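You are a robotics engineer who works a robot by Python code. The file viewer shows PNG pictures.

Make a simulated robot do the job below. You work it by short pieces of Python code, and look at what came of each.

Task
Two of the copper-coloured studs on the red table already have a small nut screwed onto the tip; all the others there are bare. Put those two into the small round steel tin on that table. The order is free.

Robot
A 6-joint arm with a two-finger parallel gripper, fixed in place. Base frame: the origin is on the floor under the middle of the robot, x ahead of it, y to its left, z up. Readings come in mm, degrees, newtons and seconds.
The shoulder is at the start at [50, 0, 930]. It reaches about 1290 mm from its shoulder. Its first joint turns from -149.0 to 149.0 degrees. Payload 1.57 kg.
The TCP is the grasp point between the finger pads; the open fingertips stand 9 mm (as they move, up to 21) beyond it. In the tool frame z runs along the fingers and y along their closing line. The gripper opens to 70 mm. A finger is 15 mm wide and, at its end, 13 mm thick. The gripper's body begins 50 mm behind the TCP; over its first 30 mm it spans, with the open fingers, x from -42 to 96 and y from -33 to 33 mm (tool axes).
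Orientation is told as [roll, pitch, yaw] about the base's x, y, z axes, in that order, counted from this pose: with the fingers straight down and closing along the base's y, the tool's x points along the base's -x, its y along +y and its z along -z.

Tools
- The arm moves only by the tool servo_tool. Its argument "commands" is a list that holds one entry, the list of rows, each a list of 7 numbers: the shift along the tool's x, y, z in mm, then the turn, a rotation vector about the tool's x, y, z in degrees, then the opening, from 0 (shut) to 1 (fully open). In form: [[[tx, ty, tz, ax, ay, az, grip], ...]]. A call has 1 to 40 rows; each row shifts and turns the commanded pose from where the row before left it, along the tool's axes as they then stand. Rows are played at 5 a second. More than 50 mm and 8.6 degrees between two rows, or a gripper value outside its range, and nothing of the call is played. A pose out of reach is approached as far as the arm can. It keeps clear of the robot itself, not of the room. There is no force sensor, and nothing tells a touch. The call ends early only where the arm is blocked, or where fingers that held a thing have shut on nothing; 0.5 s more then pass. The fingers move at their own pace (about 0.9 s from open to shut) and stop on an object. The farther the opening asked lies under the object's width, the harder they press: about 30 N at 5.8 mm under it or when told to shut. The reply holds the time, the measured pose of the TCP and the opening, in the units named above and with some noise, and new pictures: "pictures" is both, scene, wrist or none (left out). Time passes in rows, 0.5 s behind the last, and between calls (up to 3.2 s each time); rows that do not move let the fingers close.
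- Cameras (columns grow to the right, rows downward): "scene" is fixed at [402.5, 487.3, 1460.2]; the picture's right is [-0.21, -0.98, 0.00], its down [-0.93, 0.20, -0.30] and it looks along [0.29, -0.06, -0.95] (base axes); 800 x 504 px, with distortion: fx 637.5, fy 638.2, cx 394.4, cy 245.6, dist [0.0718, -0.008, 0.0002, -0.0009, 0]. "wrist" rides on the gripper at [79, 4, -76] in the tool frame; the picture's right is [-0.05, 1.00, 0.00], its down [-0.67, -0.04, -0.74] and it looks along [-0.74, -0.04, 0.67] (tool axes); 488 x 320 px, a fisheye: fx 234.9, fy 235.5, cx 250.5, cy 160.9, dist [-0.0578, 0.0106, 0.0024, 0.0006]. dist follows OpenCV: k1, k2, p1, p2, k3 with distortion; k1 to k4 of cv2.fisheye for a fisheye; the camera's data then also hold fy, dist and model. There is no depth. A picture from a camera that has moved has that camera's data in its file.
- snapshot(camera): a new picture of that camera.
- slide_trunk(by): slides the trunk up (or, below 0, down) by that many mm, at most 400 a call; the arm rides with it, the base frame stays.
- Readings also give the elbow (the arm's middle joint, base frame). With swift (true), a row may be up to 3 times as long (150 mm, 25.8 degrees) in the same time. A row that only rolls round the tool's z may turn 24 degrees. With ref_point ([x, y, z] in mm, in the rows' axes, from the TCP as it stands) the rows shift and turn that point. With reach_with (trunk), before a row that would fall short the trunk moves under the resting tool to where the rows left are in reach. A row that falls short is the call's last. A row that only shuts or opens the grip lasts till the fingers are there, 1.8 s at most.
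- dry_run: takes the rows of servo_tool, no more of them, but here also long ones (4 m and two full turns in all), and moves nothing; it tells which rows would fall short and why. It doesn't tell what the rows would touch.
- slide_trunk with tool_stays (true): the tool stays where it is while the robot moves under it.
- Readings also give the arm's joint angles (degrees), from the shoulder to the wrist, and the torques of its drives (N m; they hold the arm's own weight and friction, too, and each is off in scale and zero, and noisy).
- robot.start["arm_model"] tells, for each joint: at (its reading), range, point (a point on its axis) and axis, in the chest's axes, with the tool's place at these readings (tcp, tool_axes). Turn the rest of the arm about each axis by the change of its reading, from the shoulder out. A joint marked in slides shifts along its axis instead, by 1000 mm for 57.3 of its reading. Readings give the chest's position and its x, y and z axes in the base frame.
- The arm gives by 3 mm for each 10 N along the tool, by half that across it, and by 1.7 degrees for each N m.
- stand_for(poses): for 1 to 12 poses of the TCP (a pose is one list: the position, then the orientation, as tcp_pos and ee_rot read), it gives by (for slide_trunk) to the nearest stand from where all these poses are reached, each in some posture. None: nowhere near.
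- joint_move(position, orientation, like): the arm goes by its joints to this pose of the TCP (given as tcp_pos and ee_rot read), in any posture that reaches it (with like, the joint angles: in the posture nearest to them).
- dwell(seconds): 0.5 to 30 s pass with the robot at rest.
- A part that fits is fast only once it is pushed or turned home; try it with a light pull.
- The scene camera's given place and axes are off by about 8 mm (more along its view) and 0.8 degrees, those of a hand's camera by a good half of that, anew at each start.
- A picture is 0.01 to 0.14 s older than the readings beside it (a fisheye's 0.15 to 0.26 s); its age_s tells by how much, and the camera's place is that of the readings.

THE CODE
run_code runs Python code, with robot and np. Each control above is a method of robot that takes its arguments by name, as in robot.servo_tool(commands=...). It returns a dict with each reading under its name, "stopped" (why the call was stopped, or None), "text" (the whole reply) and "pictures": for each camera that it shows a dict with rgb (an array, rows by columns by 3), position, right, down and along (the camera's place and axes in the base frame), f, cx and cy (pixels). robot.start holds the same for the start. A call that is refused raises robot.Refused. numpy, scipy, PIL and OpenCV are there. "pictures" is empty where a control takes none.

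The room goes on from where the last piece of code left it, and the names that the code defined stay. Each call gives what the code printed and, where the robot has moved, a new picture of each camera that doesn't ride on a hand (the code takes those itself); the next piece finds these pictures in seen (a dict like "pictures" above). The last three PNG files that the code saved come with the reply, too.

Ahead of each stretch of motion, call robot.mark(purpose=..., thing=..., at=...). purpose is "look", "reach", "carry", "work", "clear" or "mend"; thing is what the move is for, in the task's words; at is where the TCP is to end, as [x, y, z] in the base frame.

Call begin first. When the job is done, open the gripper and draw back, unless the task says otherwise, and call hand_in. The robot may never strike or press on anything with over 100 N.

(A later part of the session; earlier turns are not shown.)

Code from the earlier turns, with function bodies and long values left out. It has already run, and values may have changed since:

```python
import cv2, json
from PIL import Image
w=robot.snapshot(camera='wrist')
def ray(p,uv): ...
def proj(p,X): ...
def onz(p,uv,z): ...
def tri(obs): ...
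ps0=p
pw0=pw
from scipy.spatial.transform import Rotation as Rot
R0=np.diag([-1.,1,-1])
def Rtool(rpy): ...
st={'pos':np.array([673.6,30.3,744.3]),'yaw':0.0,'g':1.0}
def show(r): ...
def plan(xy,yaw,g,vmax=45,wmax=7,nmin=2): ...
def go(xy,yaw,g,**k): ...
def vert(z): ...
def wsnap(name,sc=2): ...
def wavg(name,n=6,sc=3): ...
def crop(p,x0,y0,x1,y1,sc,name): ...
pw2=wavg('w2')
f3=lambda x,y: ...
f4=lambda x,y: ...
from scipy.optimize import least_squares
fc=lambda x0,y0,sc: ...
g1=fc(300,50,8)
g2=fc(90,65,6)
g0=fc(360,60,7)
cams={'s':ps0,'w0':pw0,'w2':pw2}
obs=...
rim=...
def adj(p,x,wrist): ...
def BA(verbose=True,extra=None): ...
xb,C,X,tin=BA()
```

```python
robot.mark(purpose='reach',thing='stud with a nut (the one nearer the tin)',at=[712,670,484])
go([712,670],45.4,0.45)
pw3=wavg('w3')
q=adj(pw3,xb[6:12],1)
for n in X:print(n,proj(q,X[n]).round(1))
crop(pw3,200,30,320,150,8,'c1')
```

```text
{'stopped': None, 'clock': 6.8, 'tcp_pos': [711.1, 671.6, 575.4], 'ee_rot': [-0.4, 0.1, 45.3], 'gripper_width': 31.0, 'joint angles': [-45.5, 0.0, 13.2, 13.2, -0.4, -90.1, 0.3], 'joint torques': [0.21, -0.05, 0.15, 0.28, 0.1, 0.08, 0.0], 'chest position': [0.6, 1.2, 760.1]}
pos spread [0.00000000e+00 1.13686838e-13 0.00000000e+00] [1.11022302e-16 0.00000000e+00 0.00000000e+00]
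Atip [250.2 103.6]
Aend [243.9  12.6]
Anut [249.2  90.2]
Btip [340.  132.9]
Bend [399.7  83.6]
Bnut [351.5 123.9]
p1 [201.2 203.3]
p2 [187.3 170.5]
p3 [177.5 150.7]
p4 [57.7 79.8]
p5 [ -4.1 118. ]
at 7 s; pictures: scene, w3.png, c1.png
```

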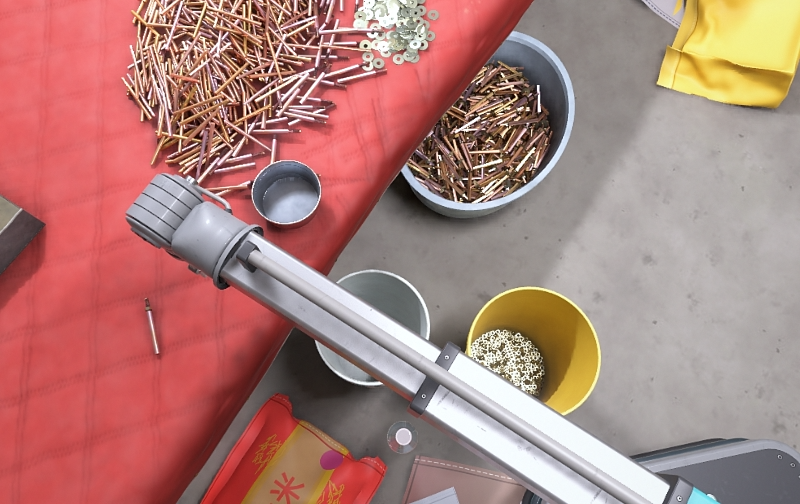

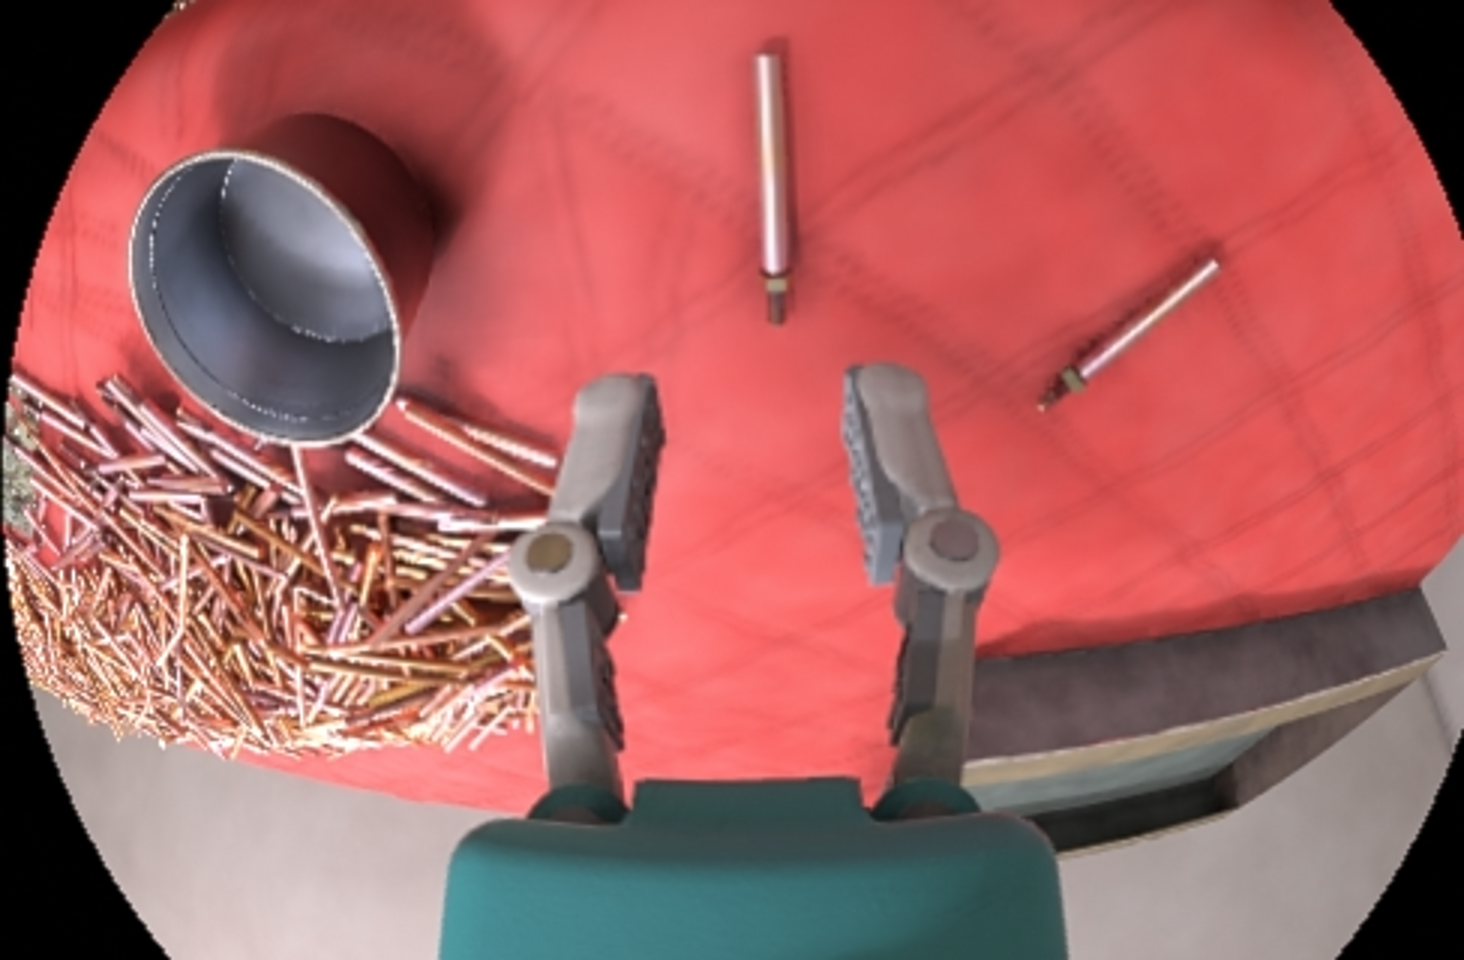

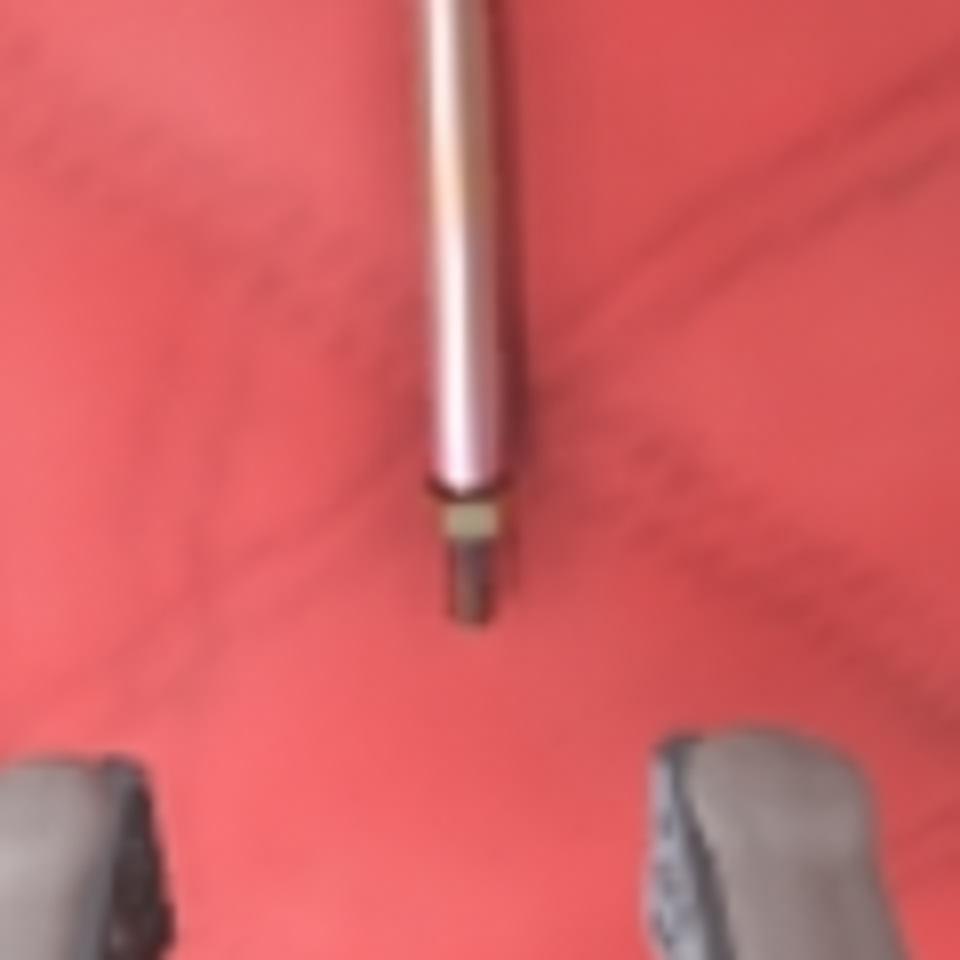

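```python
cams['w3']=pw3;h=fc(200,30,8)
obs['Atip']['w3']=h(471,620);obs['Anut']['w3']=h(471,510);obs['Aend']['w3']=f3(768,53)
obs['Btip']['w3']=f3(1041,407);obs['Bnut']['w3']=f3(1074,379);obs['Bend']['w3']=f3(1216,264)
obs['p1']['w3']=f3(624,616)
rim['w3']=[f3(131,260),f3(160,180),f3(230,151),f3(300,180),f3(370,257),f3(399,350),f3(370,420),f3(310,443),f3(230,420),f3(160,345)]
xb,C,X,tin=BA()
for k in 'AB':
    d=X[k+'tip']-X[k+'end'];print(k,(X[k+'tip']+X[k+'end'])/2,np.linalg.norm(d),np.degrees(np.arctan2(d[1],d[0])))
crop(pw3,230,0,290,60,12,'c1');crop(pw3,330,70,420,150,10,'c2');crop(pw3,30,30,160,160,8,'c3')
```

```text
cost 36.15467349904943 scene [  4.32  -2.19 -12.53  -0.23   0.76  -0.22] wrist [ 1.66 -1.25  0.11  0.43  0.24  0.16] [3.19 3.23 2.95 0.35 0.27 0.2 ]
tin [819.4 560.8 501.5  55.7] [4.3 3.7 3.6 0.6]
Atip [743.8 711.5 458. ] [4.2 4.1 4.2] {'s': [-0.0, -0.3], 'w2': [-0.0, 0.0], 'w3': [0.1, -0.1]}
Aend [679.  646.7 457.5] [3.7 3.5 4.2] {'s': [-0.5, 0.5], 'w2': [0.3, 0.2], 'w3': [-1.0, -0.2]}
Anut [732.6 700.5 457.9] [4.1 4.  4.2] {'s': [-0.1, -0.2], 'w2': [0.3, -0.3], 'w3': [-0.2, 0.2]}
Btip [700.4 810.8 458.4] [4.2 4.8 4.2] {'s': [-0.1, 0.3], 'w2': [-0.1, -0.2], 'w3': [-0.2, 0.2]}
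Bend [608.8 802.8 458.1] [3.8 4.5 4.2] {'s': [0.1, 0.3], 'w2': [-0.2, 0.4], 'w3': [-0.0, -0.2]}
Bnut [683.  809.7 457.7] [4.1 4.8 4.2] {'s': [0.4, 0.5], 'w2': [-0.2, 0.0], 'w3': [0.0, 0.5]}
p1 [933.9 779.1 455.8] [6.1 5.3 4.6] {'s': [0.2, -0.4], 'w2': [0.6, -0.1], 'w3': [-0.1, 0.0]}
p2 [873.8 718.5 459.1] [5.3 4.7 4.5] {'s': [0.1, -0.1], 'w2': [0.1, -0.0]}
p3 [854.  691.2 455.2] [5.2 4.5 4.5] {'s': [0.0, -0.1], 'w2': [0.1, -0.0]}
p4 [857.6 504.3 454.9] [4.8 4.1 4.5] {'s': [-0.0, 0.0], 'w0': [-0.0, 0.1]}
p5 [1033.6  349.8  455.9] [6.9 5.3 4.8] {'s': [-0.3, 0.7], 'w0': [-1.6, 0.2], 'w2': [-0.2, 0.3]}
A [711.39957623 679.08495973 457.74949136] 91.64855890865753 45.009961305353244
B [654.59958455 806.80320273 458.22063698] 92.03124961376861 5.018852868501058
at 7 s; pictures: c1.png, c2.png, c3.png
```

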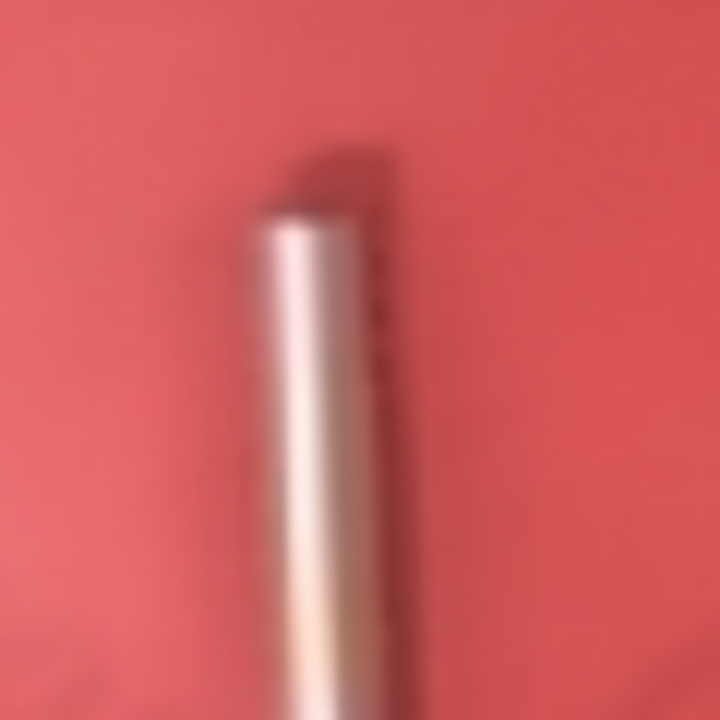

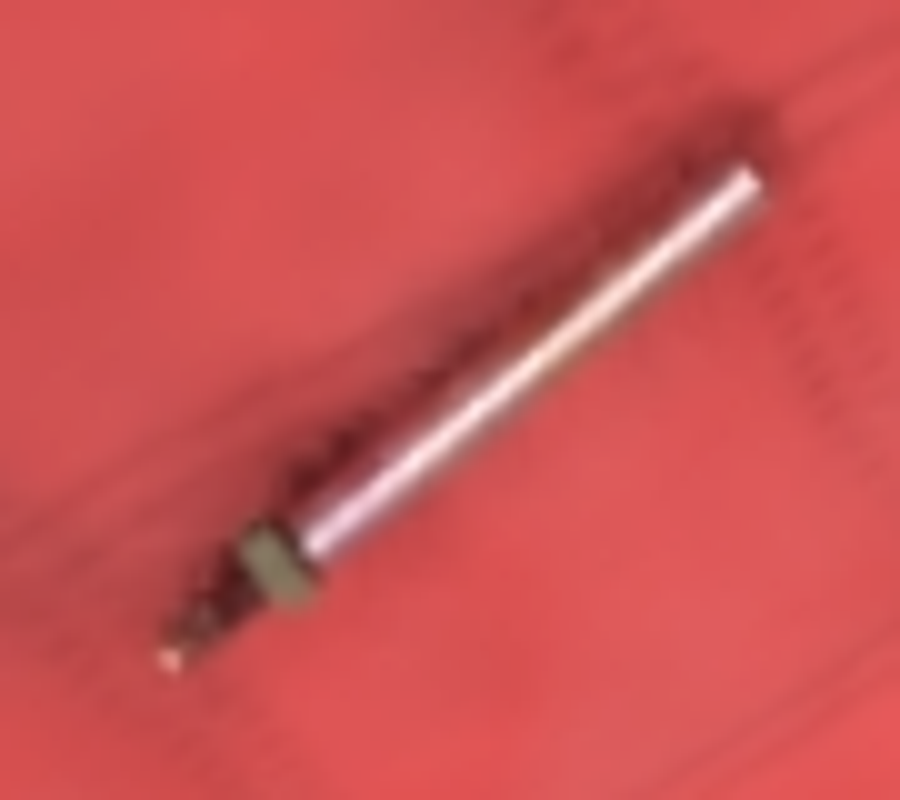

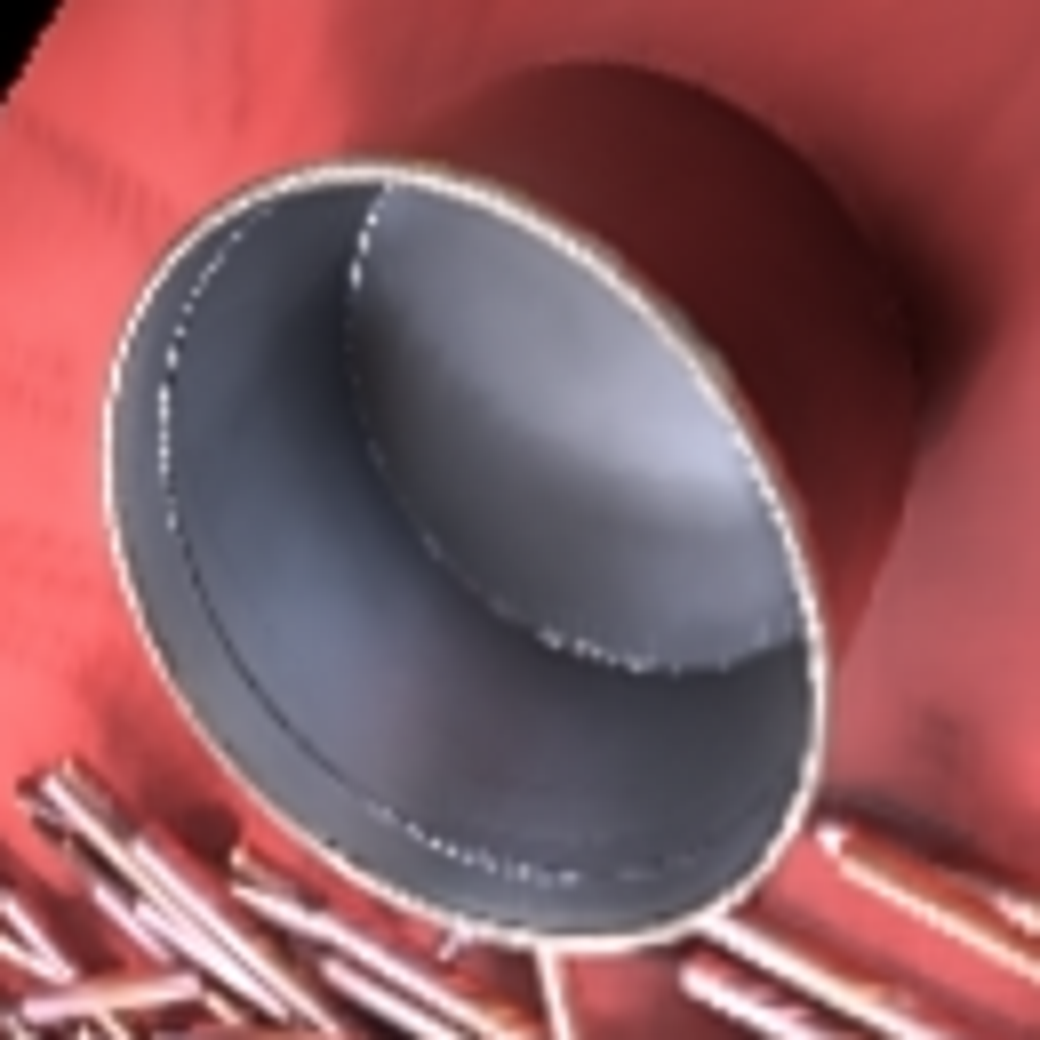

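```python
pw3b=wavg('w3b')
print(pw3['age_s'],pw3b['age_s'],pw3['position'],pw3b['position'],pw3['along'],pw3b['along'])
def shift(a,b,box):
    x0,y0,x1,y1=box
    A=cv2.cvtColor(a['rgb'],cv2.COLOR_RGB2GRAY)[y0:y1,x0:x1].astype(np.float32);B=cv2.cvtColor(b['rgb'],cv2.COLOR_RGB2GRAY)[y0:y1,x0:x1].astype(np.float32)
    return cv2.findTransformECC(A,B,np.eye(2,3,dtype=np.float32),cv2.MOTION_TRANSLATION)[1][:,2]
for box in((230,0,290,120),(330,70,420,150),(30,30,160,160)):print(shift(pw3,pw3b,box))
for n in obs:
    if 'w3' in obs[n]:print(n,tri([(pw2,obs[n]['w2']),(pw3,obs[n]['w3'])]))
```

```text
pos spread [0.00000000e+00 1.13686838e-13 0.00000000e+00] [1.11022302e-16 0.00000000e+00 0.00000000e+00]
0.257 0.257 [651.9 618.2 652.1] [651.9 618.2 652.1] [ 0.5548  0.4958 -0.6681] [ 0.5548  0.4958 -0.6681]
[-0.00179614  0.00301675]
[-0.00136998  0.00335075]
[ 0.00207589 -0.00109505]
Atip (array([758.33000738, 723.00344896, 440.02449631]), [np.float64(1.2986352130179182), np.float64(1.2986352130180971)])
Aend (array([686.33014667, 651.58914982, 439.15423307]), [np.float64(1.7040600981805207), np.float64(1.7040600981803142)])
Anut (array([745.82559736, 710.64784503, 440.15999059]), [np.float64(1.8706956840004163), np.float64(1.8706956840005164)])
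Btip (array([710.55514326, 833.95609045, 439.3928019 ]), [np.float64(2.0942688812821575), np.float64(2.0942688812821544)])
Bend (array([609.40319826, 821.30572413, 441.26582337]), [np.float64(1.8298966737553268), np.float64(1.829896673755225)])
Bnut (array([690.6323415 , 829.92167083, 440.36900708]), [np.float64(2.032539379763899), np.float64(2.032539379763853)])
p1 (array([984.01844307, 807.58665502, 429.29466531]), [np.float64(1.3864097448499575), np.float64(1.3864097448499577)])
at 7 s; pictures: w3b.png
```

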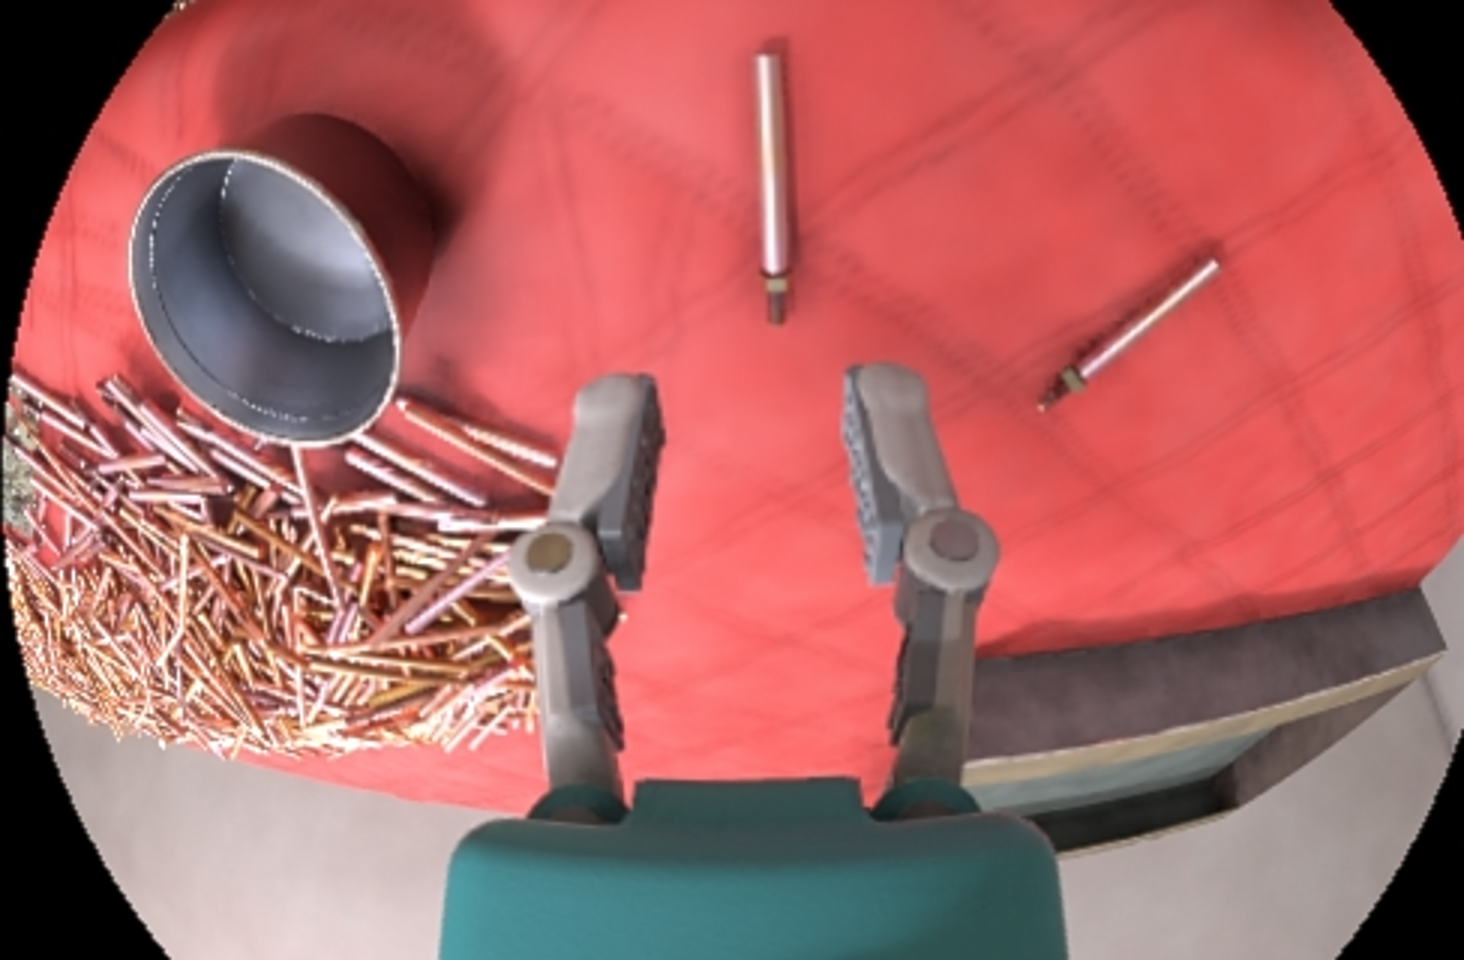

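```python
r=robot.dwell(seconds=0.5);show(r);st['r']=r
pw3b=wavg('w3b')
print(pw3b['age_s'],pw3['position'],pw3b['position'],pw3['along'],pw3b['along'])
for box in((230,0,290,120),(330,70,420,150),(30,30,160,160)):print(shift(pw3,pw3b,box))
crop(pw3b,200,0,320,120,8,'c1');crop(pw3b,30,30,160,160,8,'c3')
```

```text
{'stopped': None, 'clock': 7.3, 'tcp_pos': [711.2, 671.1, 575.4], 'ee_rot': [-0.3, 0.0, 45.2], 'gripper_width': 31.0, 'joint angles': [-45.5, 0.0, 13.2, 13.2, -0.3, -90.0, 0.2], 'joint torques': [0.35, -0.06, -0.18, -0.08, 0.0, 0.02, 0.02], 'chest position': [0.6, 1.3, 760.1]}
pos spread [1.13686838e-13 1.13686838e-13 1.13686838e-13] [0.00000000e+00 5.55111512e-17 0.00000000e+00]
0.233 [651.9 618.2 652.1] [652.2 619.2 650.7] [ 0.5548  0.4958 -0.6681] [ 0.5539  0.4991 -0.6664]
Traceback (most recent call last):
  File "code11", line 5, in <module>
    for box in((230,0,290,120),(330,70,420,150),(30,30,160,160)):print(shift(pw3,pw3b,box))
                                                                       ~~~~~^^^^^^^^^^^^^^
  File "code10", line 7, in shift
    return cv2.findTransformECC(A,B,np.eye(2,3,dtype=np.float32),cv2.MOTION_TRANSLATION)[1][:,2]
           ~~~~~~~~~~~~~~~~~~~~^^^^^^^^^^^^^^^^^^^^^^^^^^^^^^^^^^^^^^^^^^^^^^^^^^^^^^^^^
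cv2.error: OpenCV(4.12.0) /io/opencv/modules/video/src/ecc.cpp:589: error: (-7:Iterations do not converge) The algorithm stopped before its convergence. The correlation is going to be minimized. Images may be uncorrelated or non-overlapped in function 'findTransformECC'
at 7 s; pictures: scene, w3b.png
```

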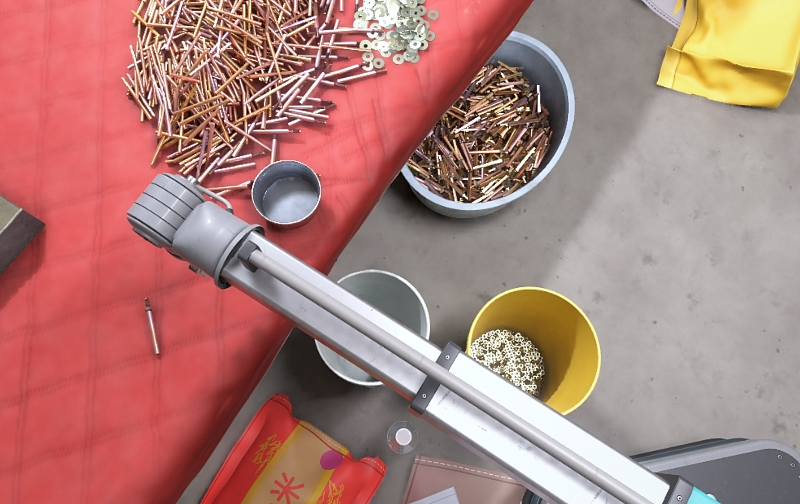

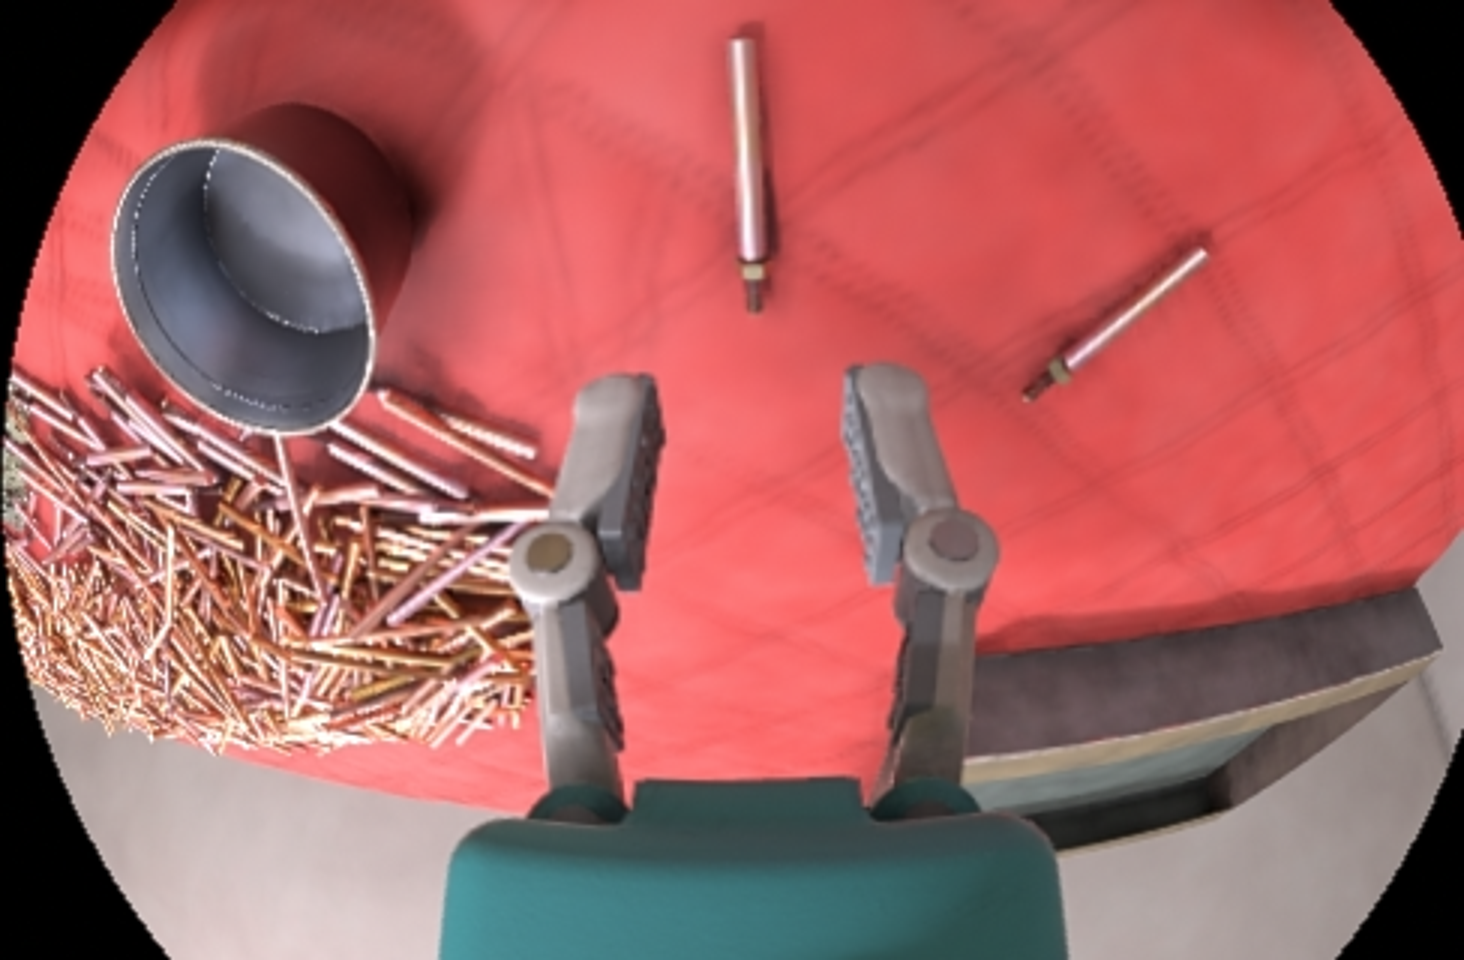

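```python
crop(pw3b,200,0,320,120,8,'a1');crop(pw3b,30,30,160,160,8,'a3');crop(pw3b,330,70,420,150,10,'a2')
print(pw2['age_s'],np.round(plan([716,588],40,0.45),1)[-1])
vert(515)
r=robot.dwell(seconds=0.5);show(r);st['r']=r
pw4=wavg('w4')
crop(pw4,190,35,310,165,8,'b1')
```

```text
0.241 [ 26.3 -31.5   0.    0.    0.    2.7   0.4]
{'stopped': None, 'clock': 8.5, 'tcp_pos': [712.4, 669.2, 513.4], 'ee_rot': [-0.2, 0.0, 45.2], 'gripper_width': 31.0, 'joint angles': [-45.4, 0.0, 13.2, 13.2, -0.2, -90.0, 0.2], 'joint torques': [0.03, -0.03, 0.08, 0.19, -0.01, 0.0, 0.03], 'chest position': [-0.2, -0.5, 700.2]}
{'stopped': None, 'clock': 9.0, 'tcp_pos': [712.4, 669.2, 513.5], 'ee_rot': [-0.2, 0.0, 45.2], 'gripper_width': 31.0, 'joint angles': [-45.4, 0.0, 13.2, 13.2, -0.2, -90.0, 0.2], 'joint torques': [-0.11, -0.05, 0.15, 0.37, -0.01, 0.01, 0.02], 'chest position': [-0.2, -0.5, 700.3]}
pos spread [1.13686838e-13 0.00000000e+00 0.00000000e+00] [0.00000000e+00 5.55111512e-17 0.00000000e+00]
at 9 s; pictures: scene, a2.png, w4.png, b1.png
```

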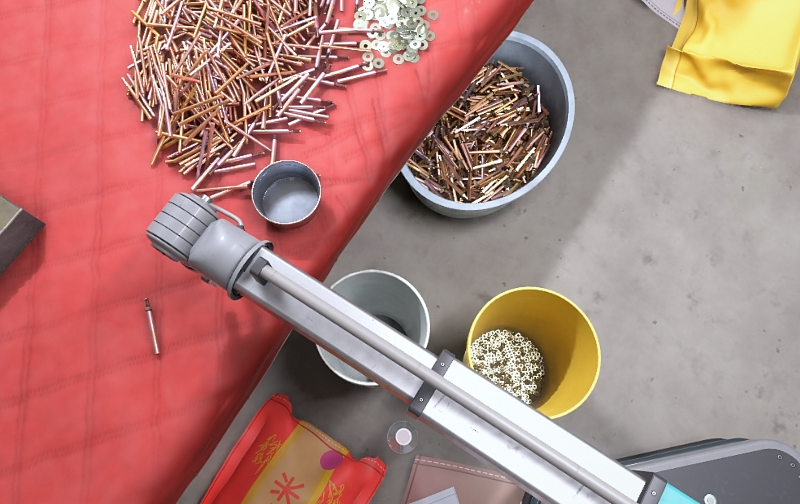

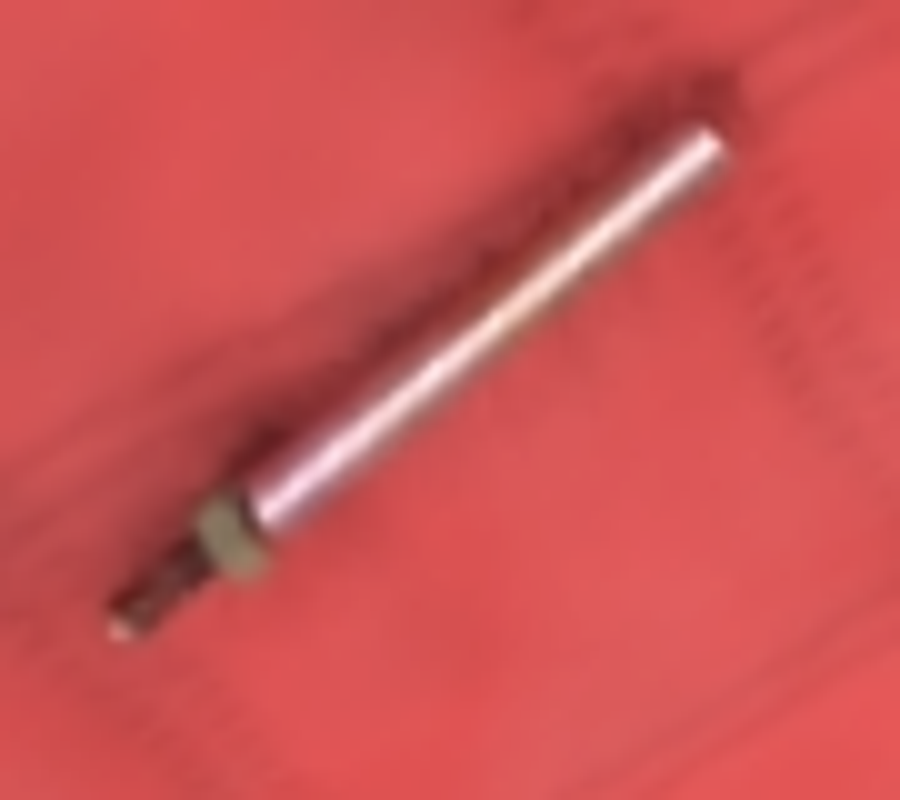

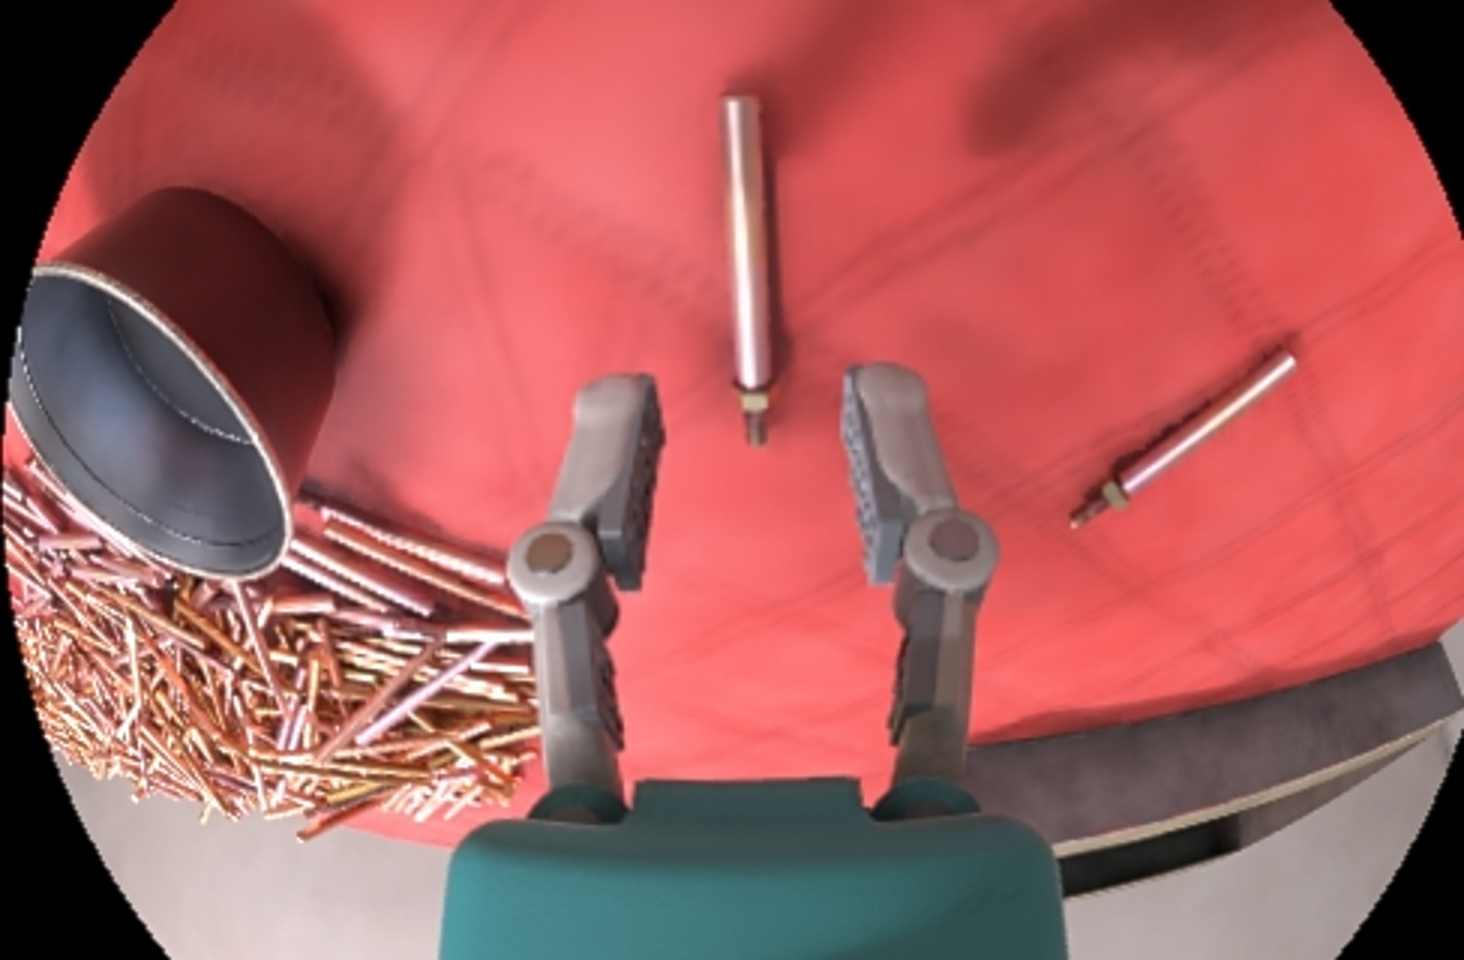

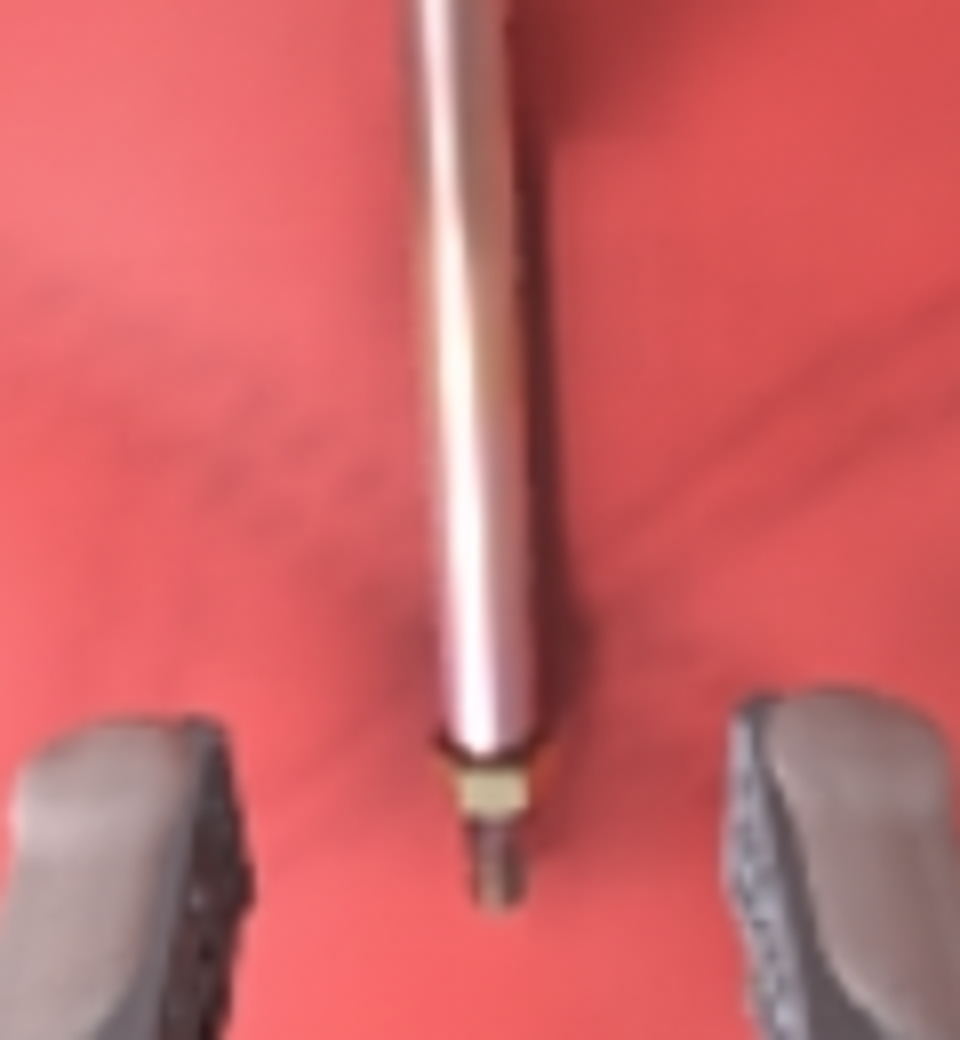

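View /workdir/runs/start0/a1.png

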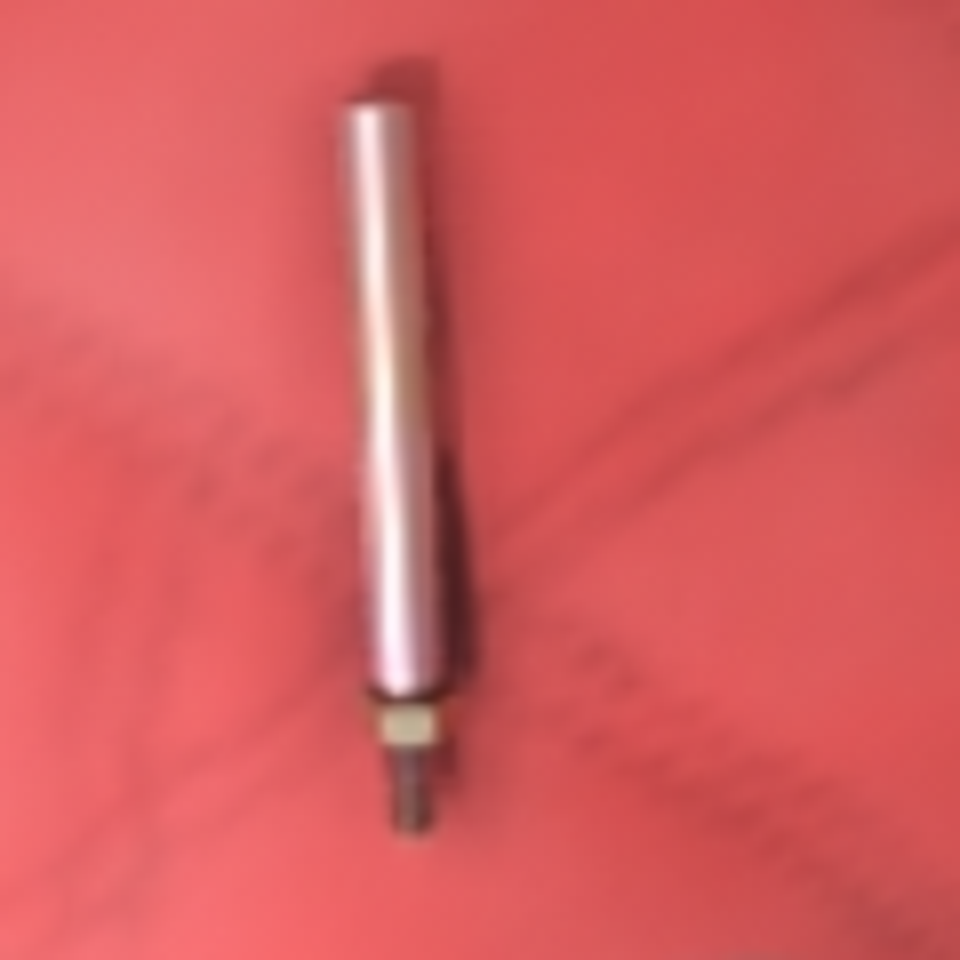

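View /workdir/runs/start0/a3.png

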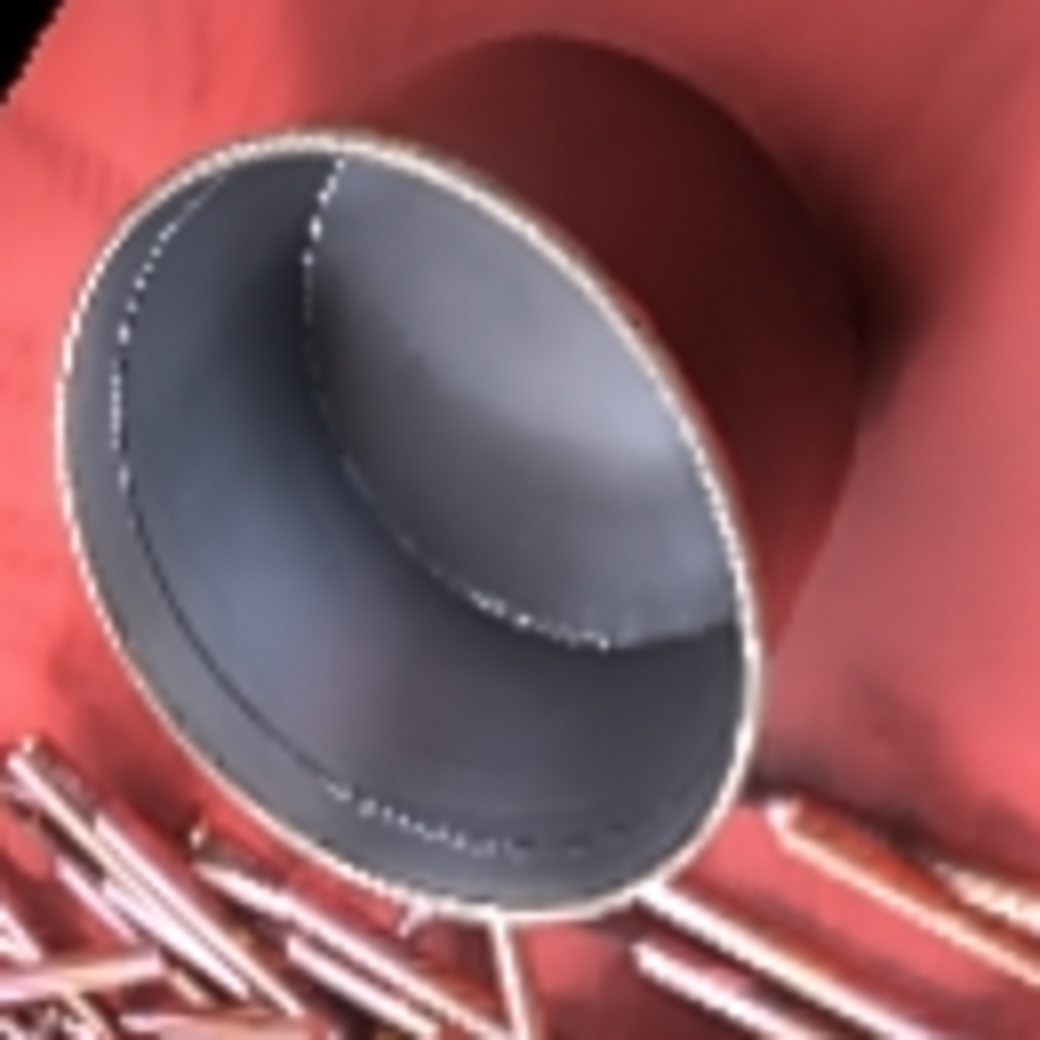

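```python
crop(pw4,160,110,340,210,8,'c1')
crop(pw0,115,125,390,235,5,'c2')
crop(pw4,340,100,450,190,10,'c3')
for q in (pw2,pw3,pw3b,pw4):
    R=Rtool(q['r']['ee_rot']);print((R.T@(q['position']-q['r']['tcp_pos'])).round(1),(R.T@q['along']).round(4),(R.T@q['right']).round(4),q['position'])
```

```text
[ 77.5   4.8 -76.4] [-0.7444 -0.0386  0.6666] [-5.250e-02  9.986e-01 -9.000e-04] [653.6 542.8 650.9]
[ 79.7   4.  -76.6] [-0.7438 -0.041   0.6671] [-5.440e-02  9.984e-01  6.000e-04] [651.9 618.2 652.1]
[ 78.4   4.9 -75.3] [-0.7444 -0.0379  0.6666] [-5.110e-02  9.987e-01 -5.000e-04] [652.2 619.2 650.7]
[ 79.    5.2 -79.1] [-0.7449 -0.0397  0.6659] [-5.250e-02  9.986e-01  5.000e-04] [652.8 617.  592.6]
at 9 s; pictures: c1.png, c2.png, c3.png
```

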